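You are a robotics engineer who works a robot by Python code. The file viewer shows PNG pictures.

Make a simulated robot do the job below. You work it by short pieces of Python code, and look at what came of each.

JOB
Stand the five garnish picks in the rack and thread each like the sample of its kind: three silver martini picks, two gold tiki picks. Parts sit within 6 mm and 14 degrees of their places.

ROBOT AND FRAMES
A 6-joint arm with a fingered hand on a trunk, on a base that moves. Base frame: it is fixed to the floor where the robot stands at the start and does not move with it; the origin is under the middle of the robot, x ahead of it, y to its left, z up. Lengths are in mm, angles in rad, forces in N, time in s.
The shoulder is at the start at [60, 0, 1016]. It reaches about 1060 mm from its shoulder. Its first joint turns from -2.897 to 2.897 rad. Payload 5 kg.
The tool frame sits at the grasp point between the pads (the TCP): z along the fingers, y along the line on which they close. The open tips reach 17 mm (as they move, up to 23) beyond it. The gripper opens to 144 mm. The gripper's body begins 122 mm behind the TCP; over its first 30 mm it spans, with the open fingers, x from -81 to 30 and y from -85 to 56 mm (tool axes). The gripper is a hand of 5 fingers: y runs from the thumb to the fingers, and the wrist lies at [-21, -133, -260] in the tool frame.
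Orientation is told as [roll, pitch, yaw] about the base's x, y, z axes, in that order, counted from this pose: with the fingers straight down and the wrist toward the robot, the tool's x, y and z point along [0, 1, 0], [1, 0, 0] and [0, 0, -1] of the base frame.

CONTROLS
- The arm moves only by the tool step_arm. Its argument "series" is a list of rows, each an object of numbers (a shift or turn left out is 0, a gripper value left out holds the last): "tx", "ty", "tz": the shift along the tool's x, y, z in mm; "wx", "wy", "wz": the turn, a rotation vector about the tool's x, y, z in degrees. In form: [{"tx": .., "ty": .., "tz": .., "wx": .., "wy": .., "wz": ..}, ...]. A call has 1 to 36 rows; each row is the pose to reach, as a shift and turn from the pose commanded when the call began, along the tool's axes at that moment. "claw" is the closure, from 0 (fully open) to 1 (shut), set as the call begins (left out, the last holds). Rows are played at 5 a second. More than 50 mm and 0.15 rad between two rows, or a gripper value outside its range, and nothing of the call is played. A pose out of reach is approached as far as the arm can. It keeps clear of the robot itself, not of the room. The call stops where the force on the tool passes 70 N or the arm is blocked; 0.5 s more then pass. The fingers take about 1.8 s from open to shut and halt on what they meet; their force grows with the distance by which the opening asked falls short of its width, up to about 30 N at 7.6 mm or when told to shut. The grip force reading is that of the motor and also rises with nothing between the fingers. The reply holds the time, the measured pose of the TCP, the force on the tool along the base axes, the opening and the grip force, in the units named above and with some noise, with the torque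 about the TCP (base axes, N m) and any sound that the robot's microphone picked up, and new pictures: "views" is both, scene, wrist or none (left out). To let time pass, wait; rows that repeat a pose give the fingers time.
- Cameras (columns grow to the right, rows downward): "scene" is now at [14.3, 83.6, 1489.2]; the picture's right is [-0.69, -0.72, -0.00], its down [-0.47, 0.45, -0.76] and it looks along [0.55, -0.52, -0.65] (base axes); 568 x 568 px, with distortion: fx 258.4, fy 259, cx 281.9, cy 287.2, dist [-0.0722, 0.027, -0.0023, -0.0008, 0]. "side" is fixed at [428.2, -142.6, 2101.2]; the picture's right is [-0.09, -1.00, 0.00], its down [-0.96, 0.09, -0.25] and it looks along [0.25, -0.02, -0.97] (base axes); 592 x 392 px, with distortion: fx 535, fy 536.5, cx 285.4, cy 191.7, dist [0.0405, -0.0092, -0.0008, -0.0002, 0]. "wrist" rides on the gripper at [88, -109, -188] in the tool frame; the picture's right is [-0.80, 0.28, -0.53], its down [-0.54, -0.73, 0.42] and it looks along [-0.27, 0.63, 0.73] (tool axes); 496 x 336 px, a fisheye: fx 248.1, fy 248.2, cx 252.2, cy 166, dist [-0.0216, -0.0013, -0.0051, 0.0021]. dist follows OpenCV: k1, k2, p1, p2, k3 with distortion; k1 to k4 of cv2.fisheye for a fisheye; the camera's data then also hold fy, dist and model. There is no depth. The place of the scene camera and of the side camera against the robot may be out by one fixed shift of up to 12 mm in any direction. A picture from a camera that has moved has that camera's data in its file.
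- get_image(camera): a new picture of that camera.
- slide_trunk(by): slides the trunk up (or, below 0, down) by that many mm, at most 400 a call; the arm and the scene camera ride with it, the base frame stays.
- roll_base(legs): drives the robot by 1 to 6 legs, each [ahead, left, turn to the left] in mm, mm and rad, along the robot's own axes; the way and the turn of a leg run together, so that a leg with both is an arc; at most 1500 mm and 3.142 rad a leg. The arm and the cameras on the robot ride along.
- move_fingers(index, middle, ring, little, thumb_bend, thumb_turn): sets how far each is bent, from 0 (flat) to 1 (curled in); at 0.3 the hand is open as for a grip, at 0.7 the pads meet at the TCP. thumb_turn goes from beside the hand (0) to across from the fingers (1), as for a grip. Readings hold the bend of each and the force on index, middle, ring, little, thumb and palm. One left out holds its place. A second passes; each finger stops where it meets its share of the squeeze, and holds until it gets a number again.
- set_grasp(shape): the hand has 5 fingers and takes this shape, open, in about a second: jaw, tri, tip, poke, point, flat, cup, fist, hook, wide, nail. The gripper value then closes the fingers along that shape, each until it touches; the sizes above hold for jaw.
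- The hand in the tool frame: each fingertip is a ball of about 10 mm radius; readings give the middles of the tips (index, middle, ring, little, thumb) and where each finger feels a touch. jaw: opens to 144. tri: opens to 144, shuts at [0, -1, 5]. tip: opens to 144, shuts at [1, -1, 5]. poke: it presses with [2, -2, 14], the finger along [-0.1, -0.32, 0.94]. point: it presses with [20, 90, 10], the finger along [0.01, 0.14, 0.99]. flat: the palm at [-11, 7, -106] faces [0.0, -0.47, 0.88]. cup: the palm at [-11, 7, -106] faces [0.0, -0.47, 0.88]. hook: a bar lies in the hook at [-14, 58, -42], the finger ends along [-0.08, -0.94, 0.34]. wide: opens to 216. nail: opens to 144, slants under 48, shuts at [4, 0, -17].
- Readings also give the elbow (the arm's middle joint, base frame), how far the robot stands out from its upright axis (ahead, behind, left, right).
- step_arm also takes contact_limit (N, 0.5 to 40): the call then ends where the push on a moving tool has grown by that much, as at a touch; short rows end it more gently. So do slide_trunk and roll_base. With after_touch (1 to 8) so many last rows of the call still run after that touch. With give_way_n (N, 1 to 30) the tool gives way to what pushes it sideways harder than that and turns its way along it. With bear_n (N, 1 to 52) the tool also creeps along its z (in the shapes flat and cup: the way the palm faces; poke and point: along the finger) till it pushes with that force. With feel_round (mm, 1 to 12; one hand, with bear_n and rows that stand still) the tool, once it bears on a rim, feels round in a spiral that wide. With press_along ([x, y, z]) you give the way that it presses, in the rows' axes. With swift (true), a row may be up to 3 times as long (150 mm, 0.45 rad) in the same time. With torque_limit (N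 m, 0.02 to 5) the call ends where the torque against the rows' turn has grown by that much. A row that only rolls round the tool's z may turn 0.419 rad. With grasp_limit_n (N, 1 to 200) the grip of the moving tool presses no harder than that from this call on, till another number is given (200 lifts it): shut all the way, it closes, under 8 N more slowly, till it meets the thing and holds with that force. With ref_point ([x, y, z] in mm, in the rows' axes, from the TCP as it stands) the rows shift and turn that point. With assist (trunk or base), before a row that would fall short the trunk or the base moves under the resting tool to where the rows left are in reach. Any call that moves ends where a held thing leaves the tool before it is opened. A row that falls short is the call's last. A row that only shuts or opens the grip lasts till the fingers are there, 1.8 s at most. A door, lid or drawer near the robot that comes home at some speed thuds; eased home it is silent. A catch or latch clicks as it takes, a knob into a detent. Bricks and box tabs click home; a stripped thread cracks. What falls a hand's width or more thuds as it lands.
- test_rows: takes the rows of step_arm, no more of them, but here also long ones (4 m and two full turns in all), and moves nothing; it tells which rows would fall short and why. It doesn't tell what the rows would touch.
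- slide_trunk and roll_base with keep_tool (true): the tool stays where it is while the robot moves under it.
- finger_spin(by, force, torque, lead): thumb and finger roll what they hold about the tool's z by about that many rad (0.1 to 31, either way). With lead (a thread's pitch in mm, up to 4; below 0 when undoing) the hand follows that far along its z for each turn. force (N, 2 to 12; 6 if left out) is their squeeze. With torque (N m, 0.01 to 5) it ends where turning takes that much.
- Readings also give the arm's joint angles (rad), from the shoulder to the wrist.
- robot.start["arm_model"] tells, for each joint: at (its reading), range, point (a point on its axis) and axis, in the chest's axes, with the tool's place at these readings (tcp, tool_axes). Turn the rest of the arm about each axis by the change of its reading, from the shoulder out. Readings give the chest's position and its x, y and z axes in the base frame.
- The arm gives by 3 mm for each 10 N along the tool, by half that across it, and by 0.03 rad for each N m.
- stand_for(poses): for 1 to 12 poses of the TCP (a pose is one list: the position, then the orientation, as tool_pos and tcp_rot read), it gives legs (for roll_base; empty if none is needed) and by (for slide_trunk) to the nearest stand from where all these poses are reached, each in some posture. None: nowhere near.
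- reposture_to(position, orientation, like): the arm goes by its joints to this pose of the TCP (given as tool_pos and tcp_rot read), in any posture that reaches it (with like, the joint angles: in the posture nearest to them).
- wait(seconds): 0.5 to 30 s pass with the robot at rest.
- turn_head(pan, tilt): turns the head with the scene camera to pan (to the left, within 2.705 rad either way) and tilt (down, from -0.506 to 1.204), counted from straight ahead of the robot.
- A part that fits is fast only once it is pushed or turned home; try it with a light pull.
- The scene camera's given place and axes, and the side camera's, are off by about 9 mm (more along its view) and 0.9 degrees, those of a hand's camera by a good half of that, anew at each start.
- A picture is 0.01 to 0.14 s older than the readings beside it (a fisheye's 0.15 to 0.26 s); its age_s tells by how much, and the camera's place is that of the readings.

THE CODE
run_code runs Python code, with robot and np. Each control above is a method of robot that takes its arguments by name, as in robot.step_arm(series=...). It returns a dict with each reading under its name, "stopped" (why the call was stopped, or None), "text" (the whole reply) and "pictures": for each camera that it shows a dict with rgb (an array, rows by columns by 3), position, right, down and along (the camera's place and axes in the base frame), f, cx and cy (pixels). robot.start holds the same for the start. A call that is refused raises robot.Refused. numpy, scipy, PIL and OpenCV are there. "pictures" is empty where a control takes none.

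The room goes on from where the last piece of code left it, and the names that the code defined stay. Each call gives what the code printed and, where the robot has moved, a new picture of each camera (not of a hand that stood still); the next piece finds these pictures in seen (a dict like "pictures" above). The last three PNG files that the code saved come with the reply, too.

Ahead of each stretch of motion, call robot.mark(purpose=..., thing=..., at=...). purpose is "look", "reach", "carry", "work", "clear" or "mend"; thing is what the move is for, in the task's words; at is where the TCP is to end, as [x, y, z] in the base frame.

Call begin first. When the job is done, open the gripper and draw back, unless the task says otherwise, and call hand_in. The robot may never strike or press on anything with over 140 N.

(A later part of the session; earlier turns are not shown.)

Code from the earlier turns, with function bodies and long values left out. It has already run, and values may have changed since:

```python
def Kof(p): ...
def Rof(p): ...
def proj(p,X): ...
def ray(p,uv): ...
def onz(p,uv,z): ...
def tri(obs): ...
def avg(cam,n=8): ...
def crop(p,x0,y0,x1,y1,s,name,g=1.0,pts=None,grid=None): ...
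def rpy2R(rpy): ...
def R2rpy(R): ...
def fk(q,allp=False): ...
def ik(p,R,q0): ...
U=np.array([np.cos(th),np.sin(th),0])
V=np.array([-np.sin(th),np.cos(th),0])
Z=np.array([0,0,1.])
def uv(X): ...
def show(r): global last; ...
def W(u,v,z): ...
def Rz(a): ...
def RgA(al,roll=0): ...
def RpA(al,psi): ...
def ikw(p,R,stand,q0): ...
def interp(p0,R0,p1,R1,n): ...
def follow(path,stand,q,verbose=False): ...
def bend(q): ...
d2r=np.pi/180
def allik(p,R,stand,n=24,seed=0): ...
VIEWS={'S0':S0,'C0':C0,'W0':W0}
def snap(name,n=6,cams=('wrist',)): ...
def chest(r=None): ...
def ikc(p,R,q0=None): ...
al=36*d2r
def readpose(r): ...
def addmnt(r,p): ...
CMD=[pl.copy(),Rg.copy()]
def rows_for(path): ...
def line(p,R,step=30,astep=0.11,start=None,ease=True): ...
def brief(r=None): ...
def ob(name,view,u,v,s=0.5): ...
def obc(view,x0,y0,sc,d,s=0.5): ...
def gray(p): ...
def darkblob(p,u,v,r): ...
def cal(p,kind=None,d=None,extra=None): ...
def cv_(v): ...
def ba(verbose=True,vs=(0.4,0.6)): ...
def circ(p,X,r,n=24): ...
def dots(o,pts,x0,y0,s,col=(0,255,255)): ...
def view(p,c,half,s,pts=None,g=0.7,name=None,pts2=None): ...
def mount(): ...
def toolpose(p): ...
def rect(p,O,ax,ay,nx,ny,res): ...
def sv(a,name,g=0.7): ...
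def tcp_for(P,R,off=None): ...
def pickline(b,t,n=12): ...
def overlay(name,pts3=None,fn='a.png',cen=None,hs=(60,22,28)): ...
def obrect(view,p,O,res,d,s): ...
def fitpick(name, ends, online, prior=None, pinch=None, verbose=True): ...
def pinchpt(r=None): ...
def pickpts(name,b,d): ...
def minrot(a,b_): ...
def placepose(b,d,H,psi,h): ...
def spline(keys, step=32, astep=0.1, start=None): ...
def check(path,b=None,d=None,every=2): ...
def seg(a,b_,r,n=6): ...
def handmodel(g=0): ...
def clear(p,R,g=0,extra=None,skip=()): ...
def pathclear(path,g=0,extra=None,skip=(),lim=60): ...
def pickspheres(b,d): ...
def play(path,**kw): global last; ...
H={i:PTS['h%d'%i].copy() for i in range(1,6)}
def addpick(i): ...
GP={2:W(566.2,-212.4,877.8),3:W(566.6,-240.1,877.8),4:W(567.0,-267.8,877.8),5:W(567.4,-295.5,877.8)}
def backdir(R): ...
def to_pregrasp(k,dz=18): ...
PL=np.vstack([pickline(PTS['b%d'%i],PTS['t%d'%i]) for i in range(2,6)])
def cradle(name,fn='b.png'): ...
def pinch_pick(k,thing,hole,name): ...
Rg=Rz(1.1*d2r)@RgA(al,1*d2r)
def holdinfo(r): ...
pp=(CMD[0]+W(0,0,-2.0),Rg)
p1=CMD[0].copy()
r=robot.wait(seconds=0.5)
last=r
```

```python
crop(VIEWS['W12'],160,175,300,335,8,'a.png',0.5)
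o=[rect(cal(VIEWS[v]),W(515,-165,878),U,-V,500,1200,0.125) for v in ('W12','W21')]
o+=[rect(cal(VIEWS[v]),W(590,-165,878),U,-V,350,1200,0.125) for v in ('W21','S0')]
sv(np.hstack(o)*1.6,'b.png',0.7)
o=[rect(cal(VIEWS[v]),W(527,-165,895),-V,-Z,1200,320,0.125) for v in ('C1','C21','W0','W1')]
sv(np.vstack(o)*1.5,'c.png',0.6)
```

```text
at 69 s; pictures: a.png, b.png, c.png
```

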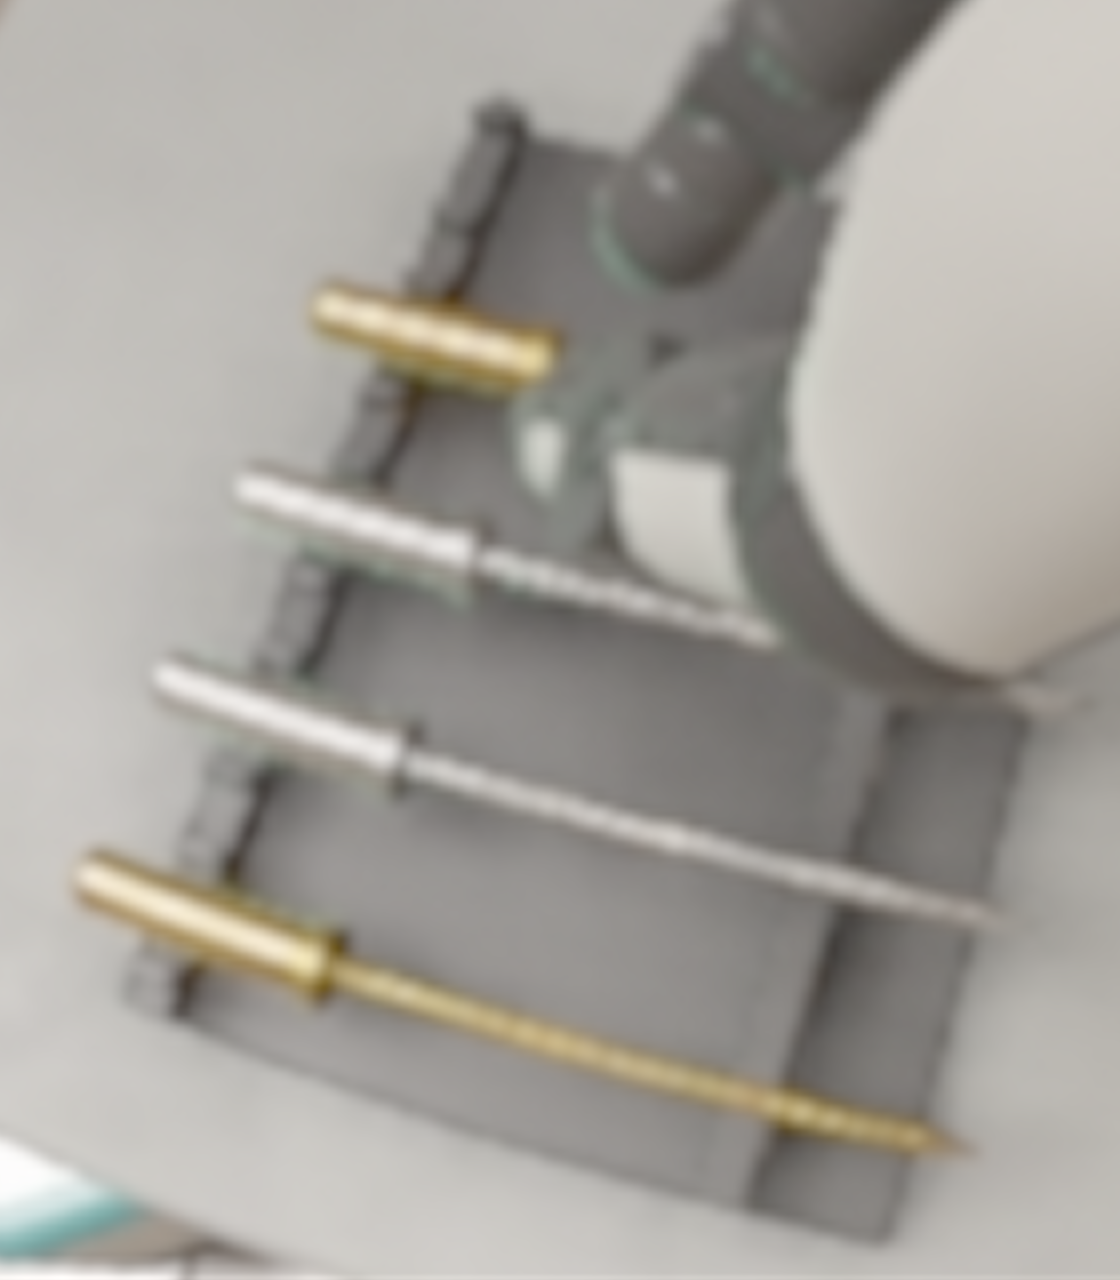

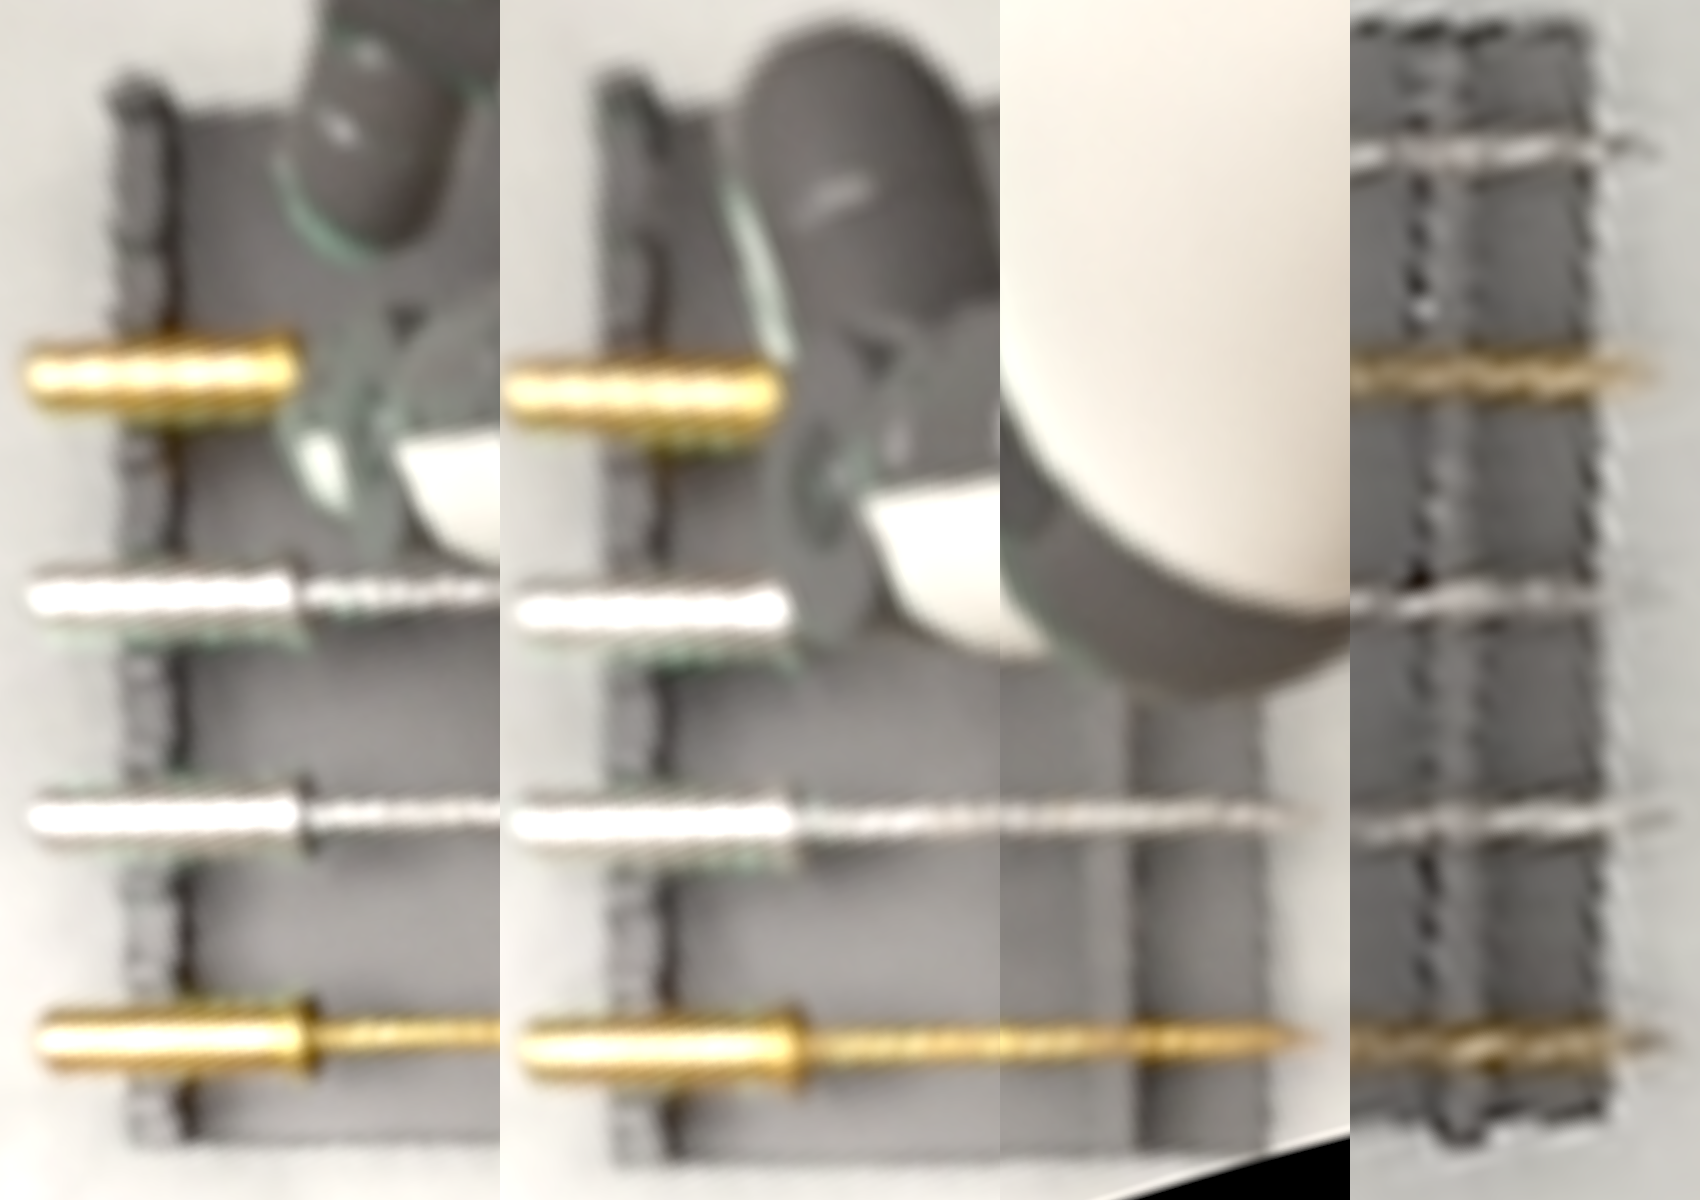

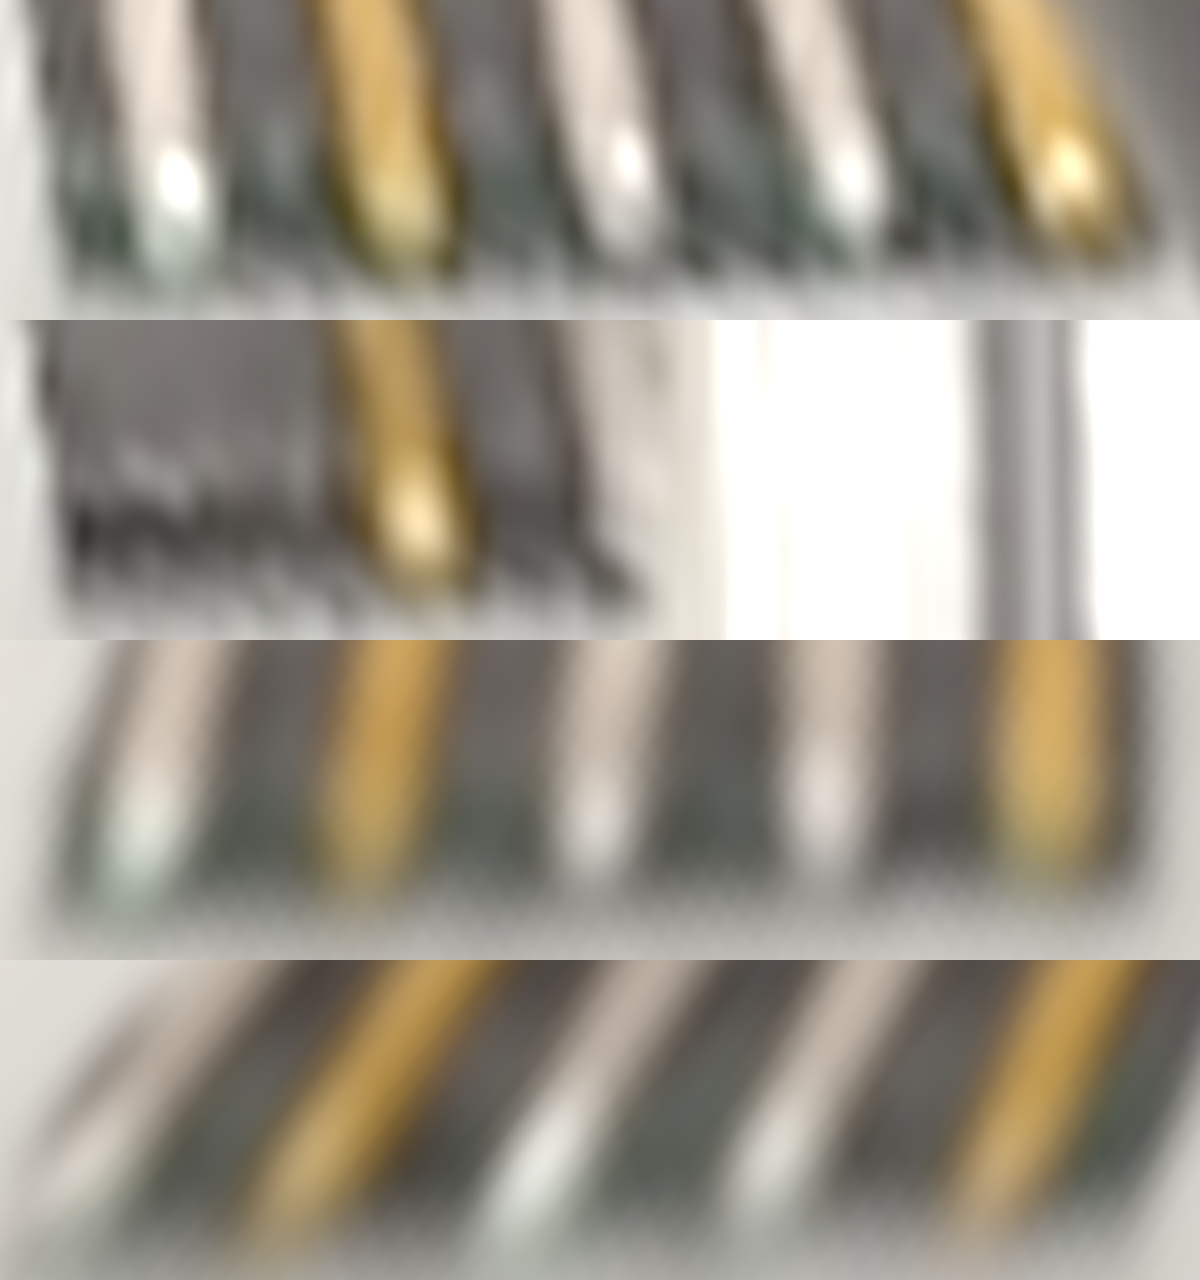

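```python
r=robot.set_grasp(shape='tip'); last=r
Rg=Rz(0*d2r)@RgA(al,-1.5*d2r)
GP[2]=W(564.0,-214.6,879.0)
pg=tcp_for(GP[2],Rg)
path=line(pg+[0,0,16],Rg,step=7)
r=play(path+[path[-1]]*3,claw=1-9.0/144); brief()
r=robot.wait(seconds=0.5); last=r; brief()
snap('22',4,('wrist','scene','side'))
overlay('22',PL); cradle('22')
```

```text
t 72.9 uvz [ 567.5 -216.   896.7] cmd [ 567.9 -214.2  898.6] F [0.3, 0.5, 0.1] w 8.7 gf 0.0 ff [0.1, 0.1, 0.0, 0.0, 0.0, 0.1] idx [0.7, 13.8, 6.3] thb [0.4, -14.6, 4.0] stop None
t 73.4 uvz [ 567.5 -216.   896.7] cmd [ 567.9 -214.2  898.6] F [-0.1, 0.2, -0.5] w 9.8 gf 0.0 ff [0.1, 0.0, 0.0, 0.0, 0.0, 0.0] idx [0.7, 13.8, 6.3] thb [-0.4, -16.0, 3.8] stop None
true tcp [ 568.6 -215.5  897.3] err [ 0.7 -1.2 -1.3] rot err [-1.8  2.9 -0.2]
at 73 s; pictures: scene, wrist, side, a.png, b.png
```

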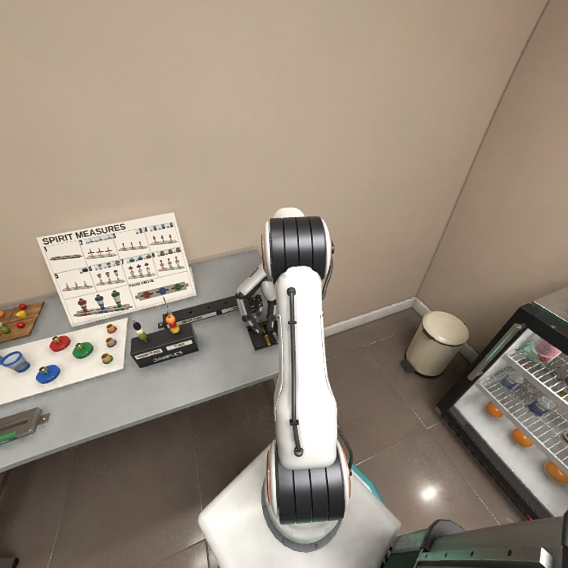

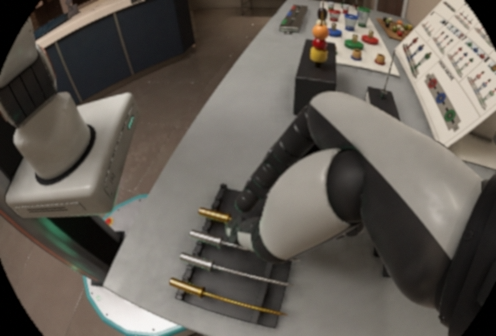

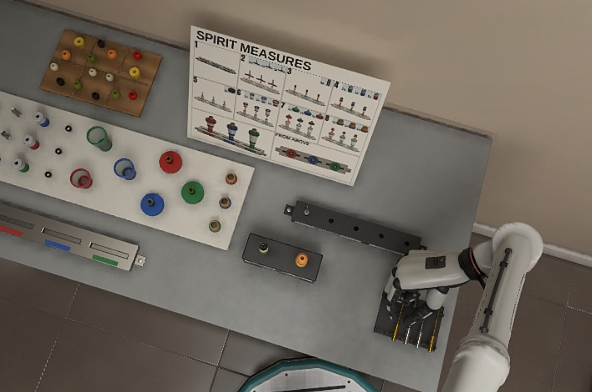

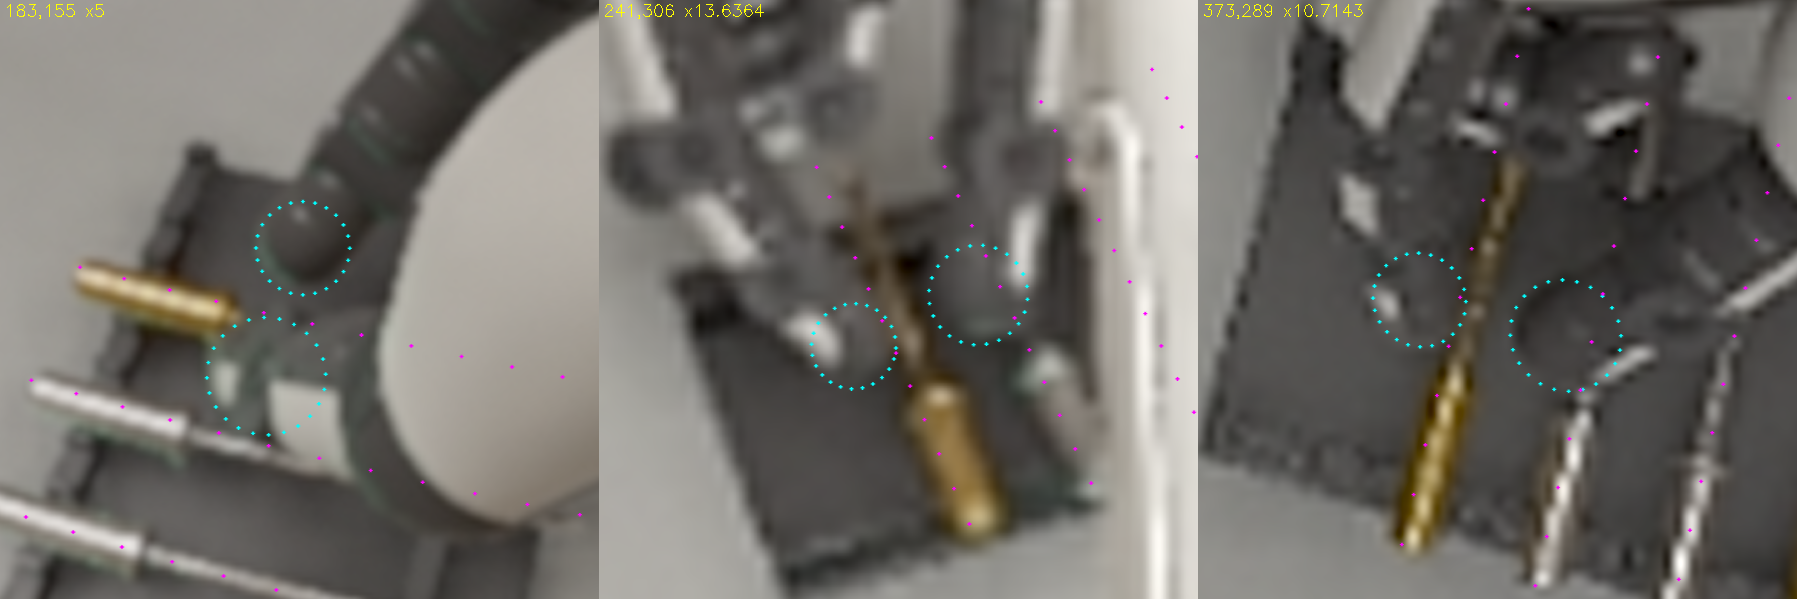

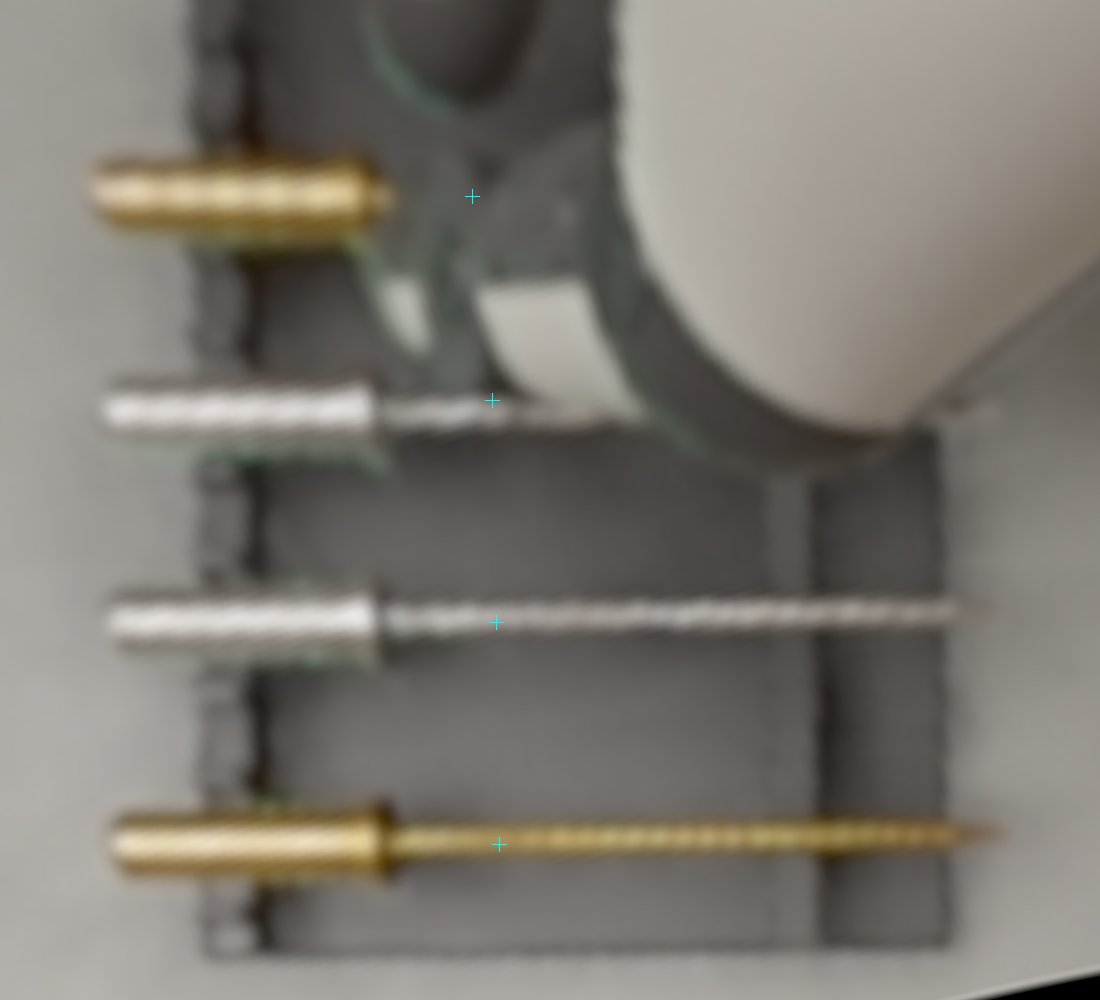

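```python
pg=tcp_for(GP[2]+W(0,2.6,-2.0),Rg)
path=[(pg+[0,0,z],Rg) for z in (15,11,7,4,2,1,0)]
r=play(path); brief(); print(r.get('touch'))
snap('23',2,('wrist','scene','side'))
overlay('23',PL,fn='b.png')
if r['wrist_force'][2]<9:
    r=play([tuple(CMD)]*4,claw=1-1.0/144); brief(); holdinfo(r); print(r['bend'])
    snap('24',3,('wrist','scene','side'))
    overlay('24',PL)
```

```text
t 75.0 uvz [ 568.5 -213.1  881.4] cmd [ 567.9 -211.6  880.6] F [-0.3, 0.3, 7.6] w 9.8 gf 0.1 ff [4.5, 0.0, 0.0, 0.0, 3.6, 0.1] idx [0.7, 13.8, 6.3] thb [1.2, -15.6, 3.4] stop None
[[-6.0, 15.4, 16.8], None, None, None, [-7.1, -17.6, 16.4]]
true tcp [ 568.7 -212.2  881.2] err [ 0.8 -0.6  0.6] rot err [-1.2  2.9  1.4]
t 76.3 uvz [ 568.7 -212.8  879.8] cmd [ 567.9 -211.6  880.6] F [-0.2, -0.3, 4.6] w 0.0 gf 30.6 ff [28.1, 0.1, 0.0, 0.0, 30.8, 0.0] idx [1.8, 7.5, 4.8] thb [2.0, -10.7, 4.2] stop None
sep 18.2 touch [[1.9, 0.9, 5.5], [1.2, -1.8, 4.6]] below by 0.7
[0.7, 0.97, 0.98, 1.0, 0.7, 1.0]
true tcp [ 569.3 -213.1  879.9] err [ 1.4 -1.5 -0.7] rot err [-4.3  3.   0.8]
at 76 s; pictures: scene, wrist, side, b.png, a.png
```

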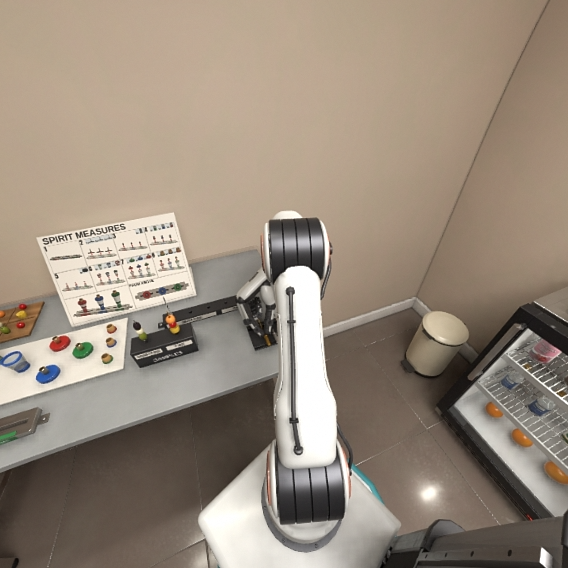

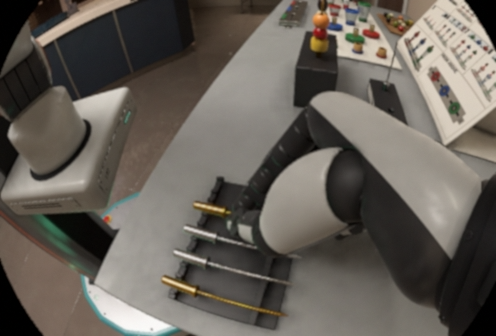

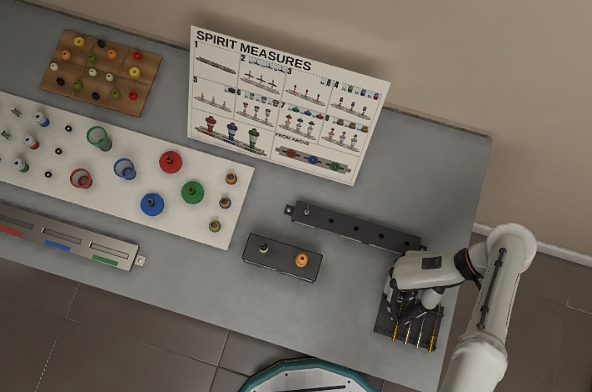

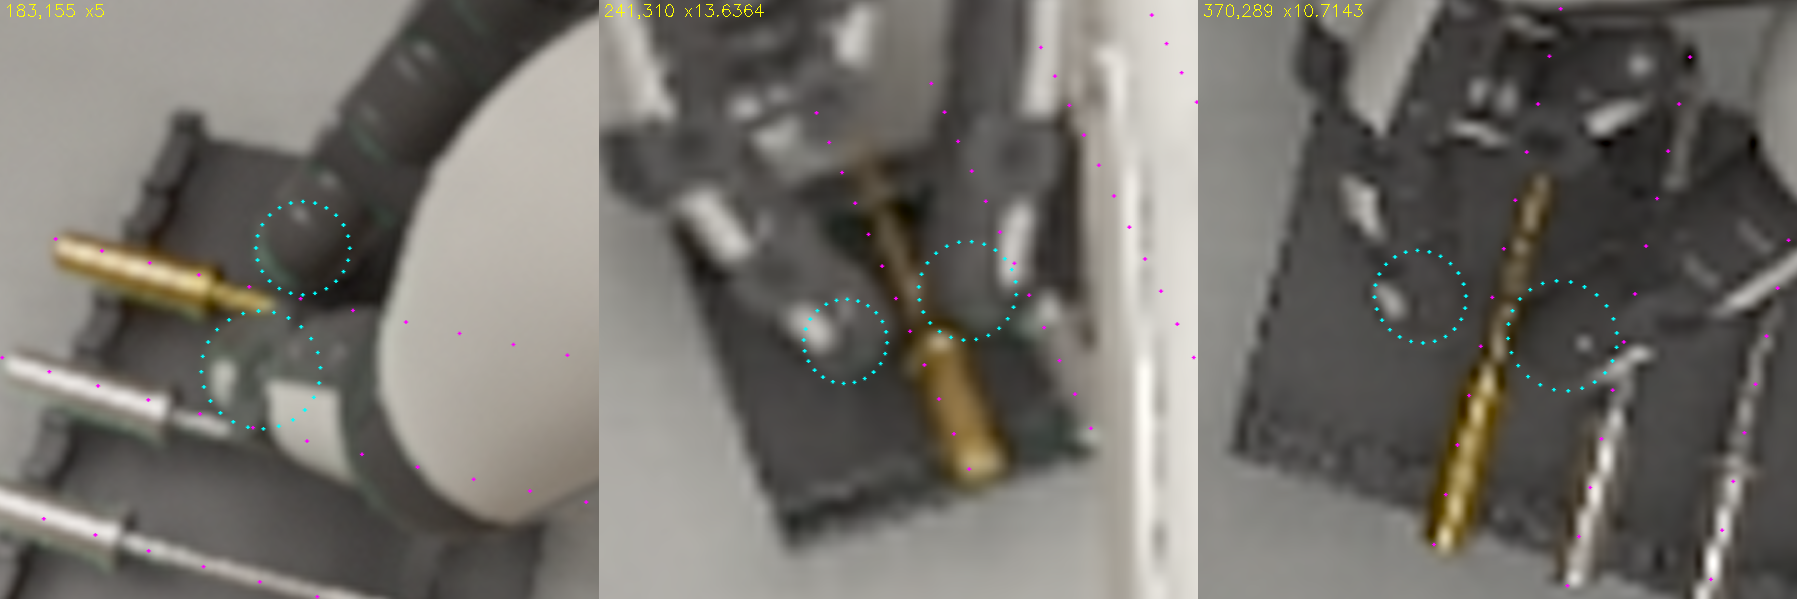

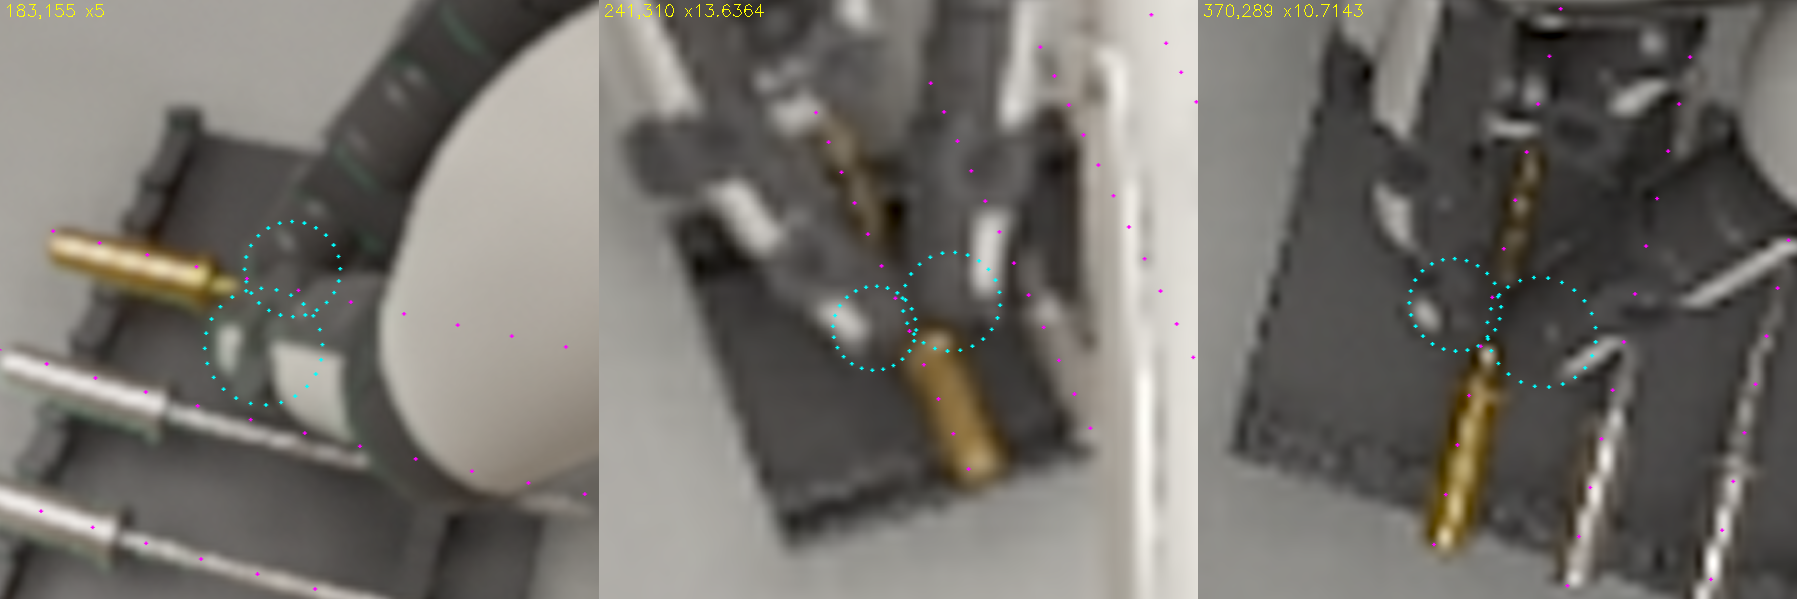

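```python
robot.mark(purpose='carry',thing='first gold tiki pick',at=(H[4]+[0,0,30]).round(1).tolist())
p1=CMD[0].copy()
r=play([(p1+[0,0,z],Rg) for z in (4,9,12)]); brief(); sep,off=holdinfo(r)
snap('25',2,('wrist','scene','side'))
overlay('25',None,hs=(60,25,30))
```

```text
t 77.4 uvz [ 568.8 -213.3  891.2] cmd [ 567.9 -211.6  892.6] F [-0.3, 0.7, -0.7] w 0.0 gf 24.0 ff [0.0, 0.0, 0.1, 0.0, 0.0, 0.0] idx [3.5, 4.6, 4.1] thb [2.2, -7.3, 2.5] stop None
sep 12.1 touch None below by None
true tcp [ 568.8 -212.2  891.6] err [ 1.  -0.6 -1. ] rot err [-2.2  4.3 -0.3]
at 77 s; pictures: scene, wrist, side, a.png
```

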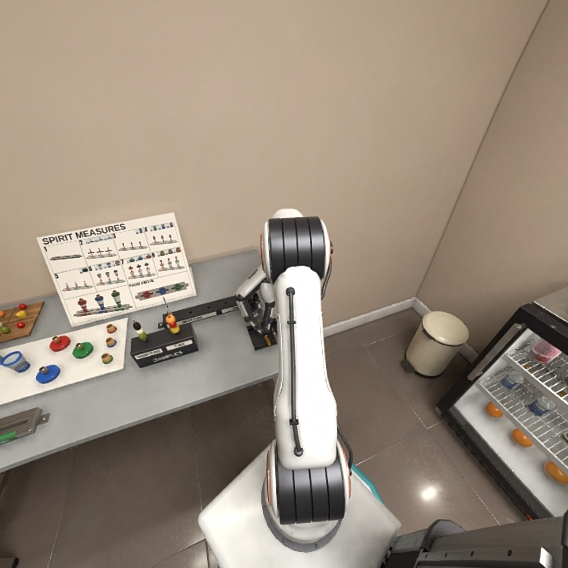

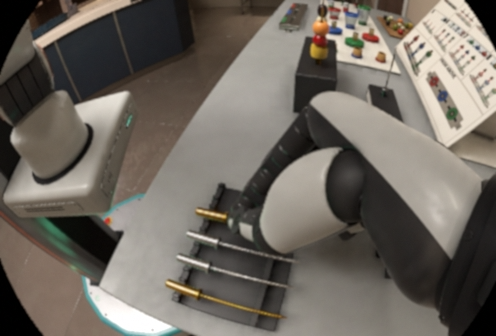

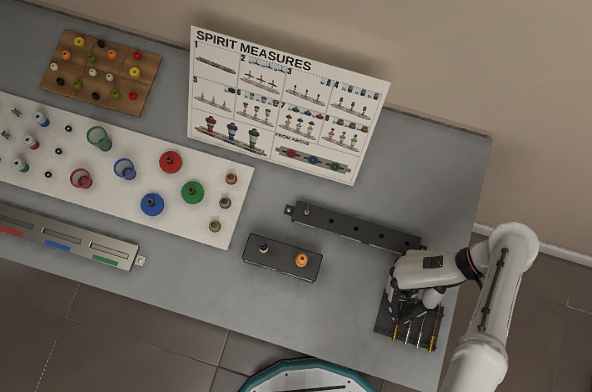

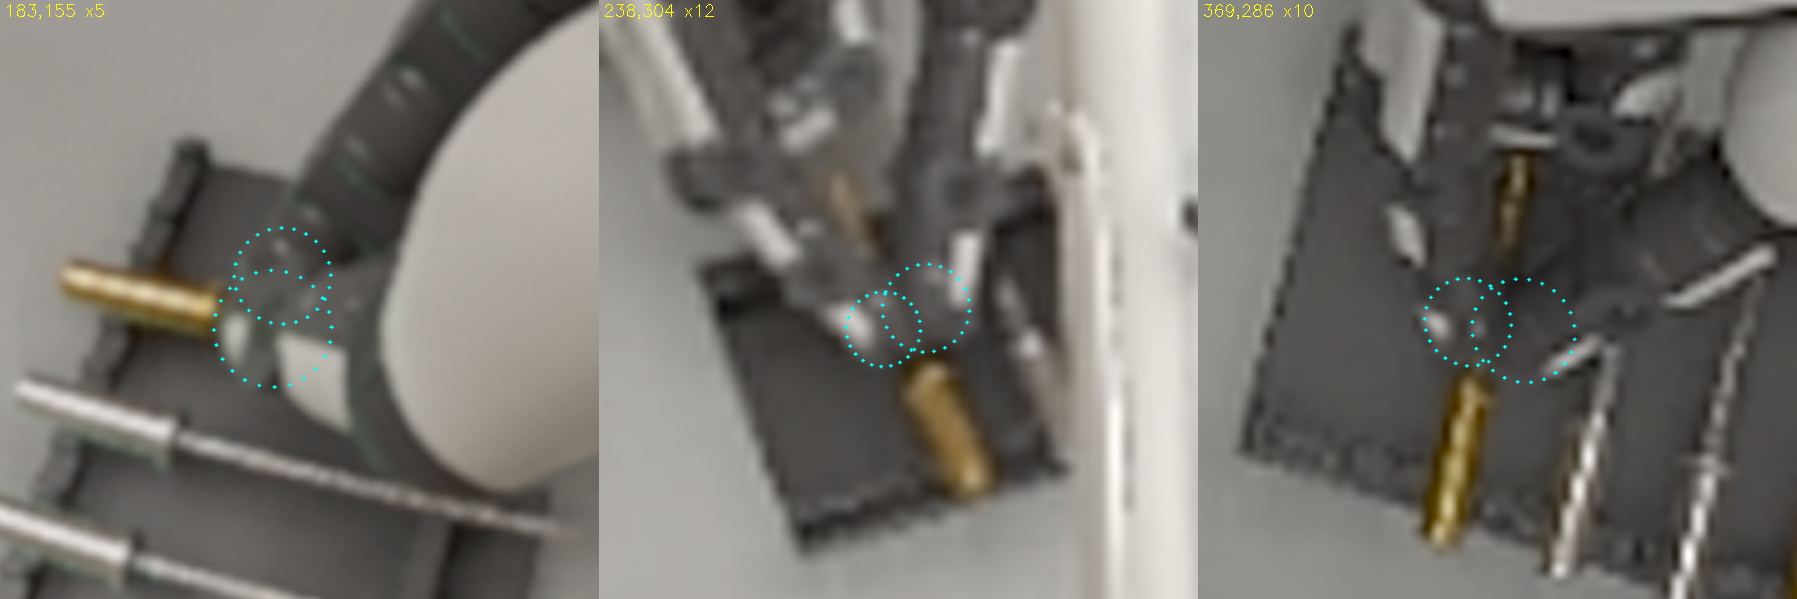

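```python
GP[2]=W(544.0,-212.8,879.0)
Rg=Rz(1.0*d2r)@RgA(al,-2*d2r)
pg=tcp_for(GP[2],Rg)
robot.mark(purpose='mend',thing='first gold tiki pick',at=pg.round(1).tolist())
path=spline([(CMD[0]+W(-8,0,8),Rg),(pg+[0,0,18],Rg)],step=8)
r=play(path+[path[-1]],claw=1-10.5/144); brief()
snap('26',4,('wrist','scene','side'))
overlay('26',PL); cradle('26')
```

```text
t 78.7 uvz [ 548.6 -212.5  899.7] cmd [ 547.9 -212.3  900.6] F [0.0, 0.5, -0.2] w 12.3 gf 0.0 ff [0.0, 0.0, 0.0, 0.1, 0.0, 0.0] idx [1.3, 14.6, 4.7] thb [-0.1, -16.5, 4.5] stop None
true tcp [ 548.4 -213.   899.5] err [ 0.6 -0.7 -1.1] rot err [-11.9   4.6  -2.4]
at 79 s; pictures: scene, wrist, side, a.png, b.png
```

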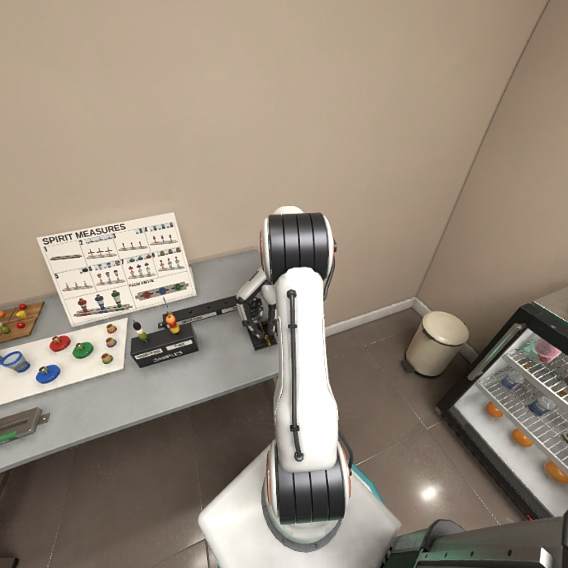

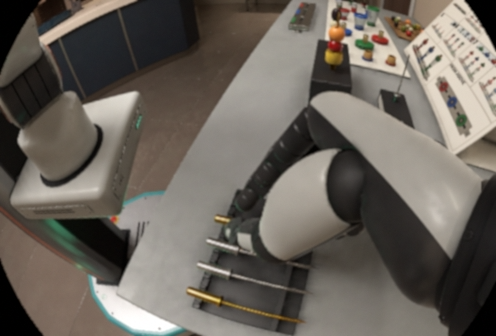

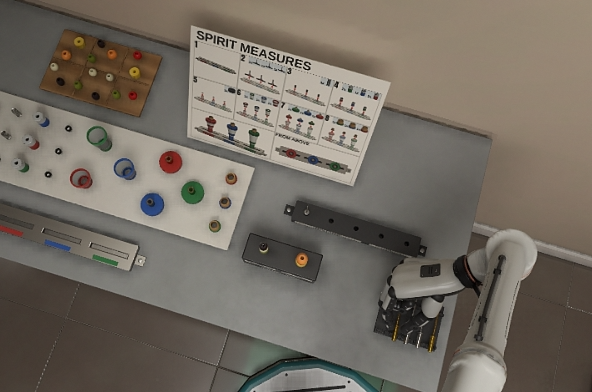

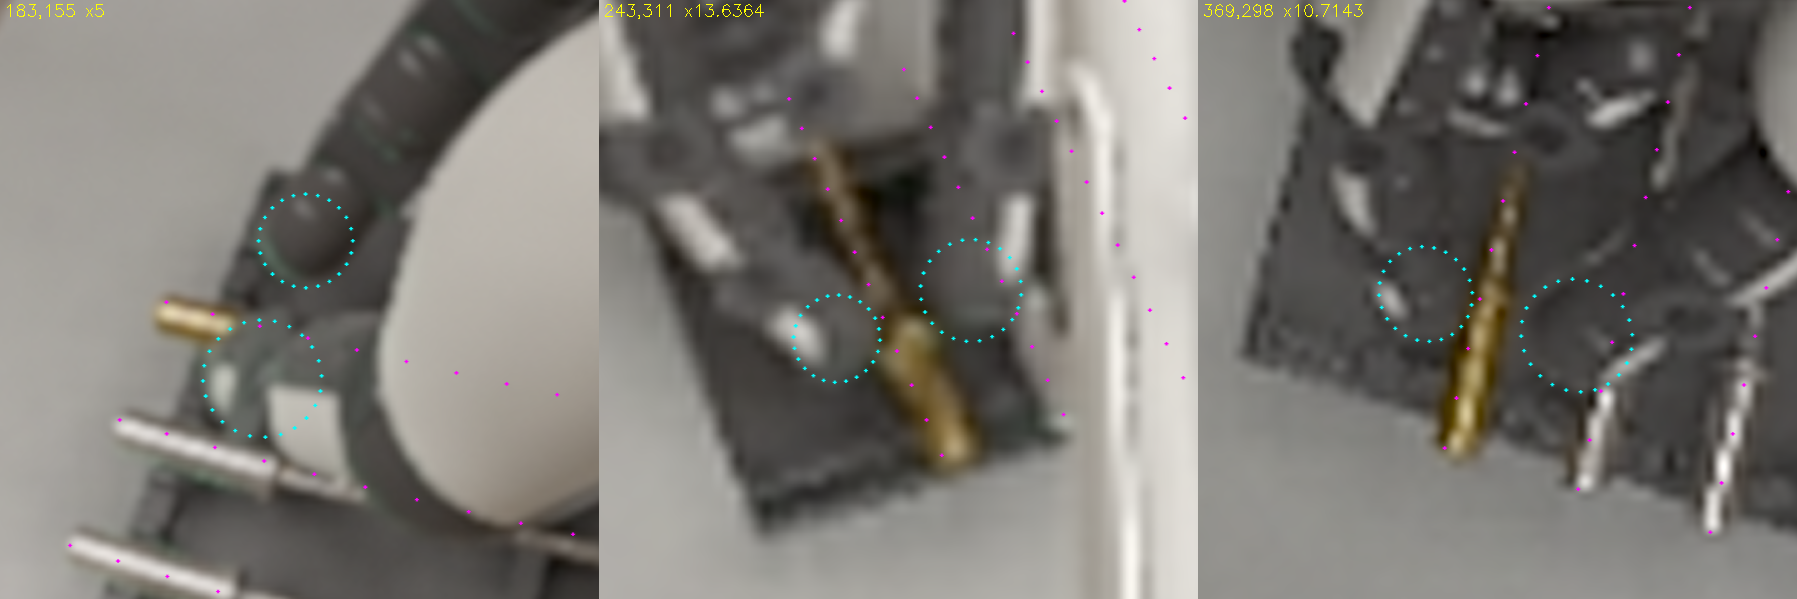

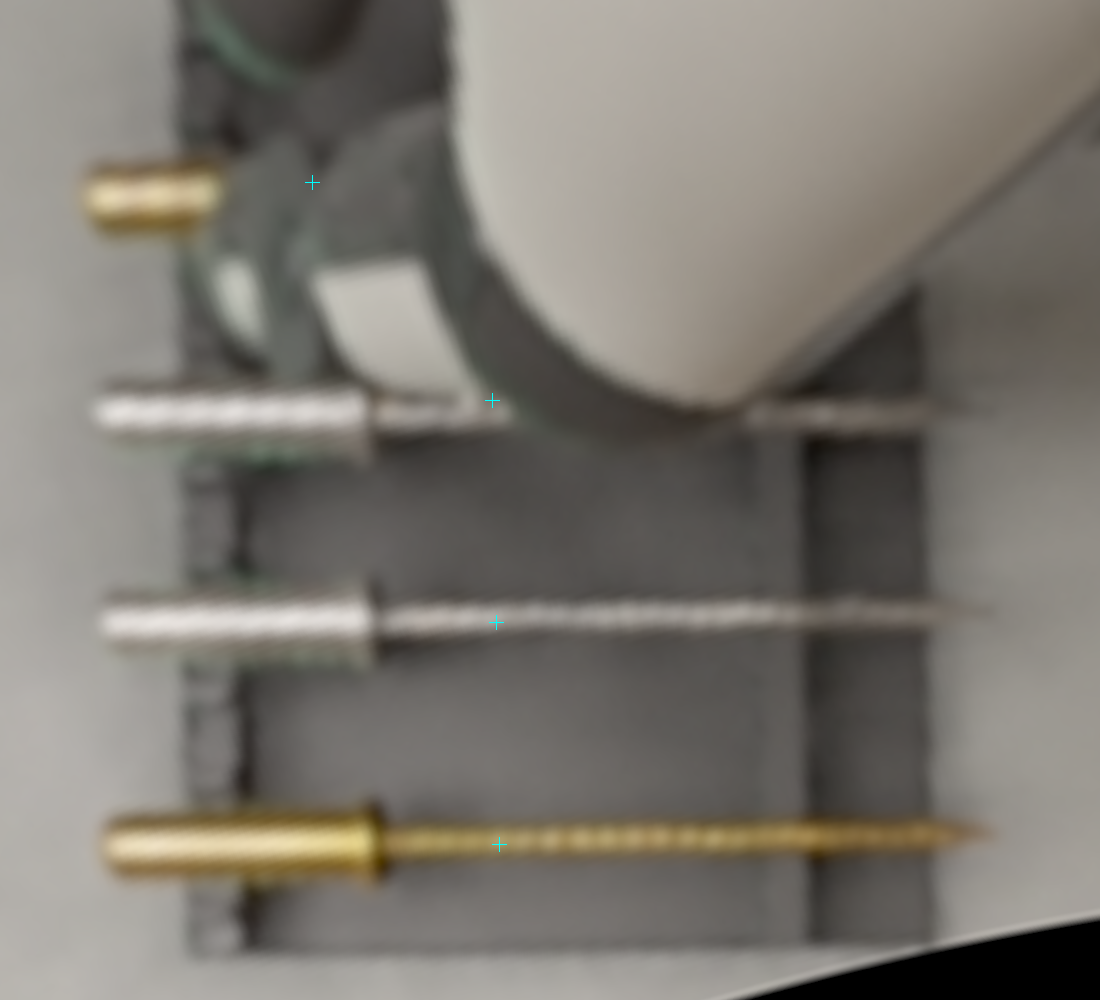

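```python
pg=tcp_for(GP[2]+W(0,1.6,-1.2),Rg)
path=[(pg+[0,0,z],Rg) for z in (16,12,9,6,4,2,1,0)]
r=play(path,contact_limit=6); brief(); print(r.get('touch'))
snap('27',3,('wrist','scene','side'))
overlay('27',PL); cradle('27')
```

```text
t 80.8 uvz [ 548.8 -213.5  881.2] cmd [ 547.9 -210.7  881.4] F [-0.6, 0.7, 4.3] w 12.2 gf 5.6 ff [4.5, 0.1, 0.1, 0.1, 3.7, 0.0] idx [1.2, 13.4, 4.9] thb [0.4, -14.8, 4.7] stop None
[[-3.8, 10.3, 10.1], None, None, None, [-3.7, -9.6, 7.7]]
true tcp [ 548.7 -212.8  880.7] err [ 0.8 -2.  -0.8] rot err [-9.9  5.5 -1.8]
at 81 s; pictures: scene, wrist, side, a.png, b.png
```

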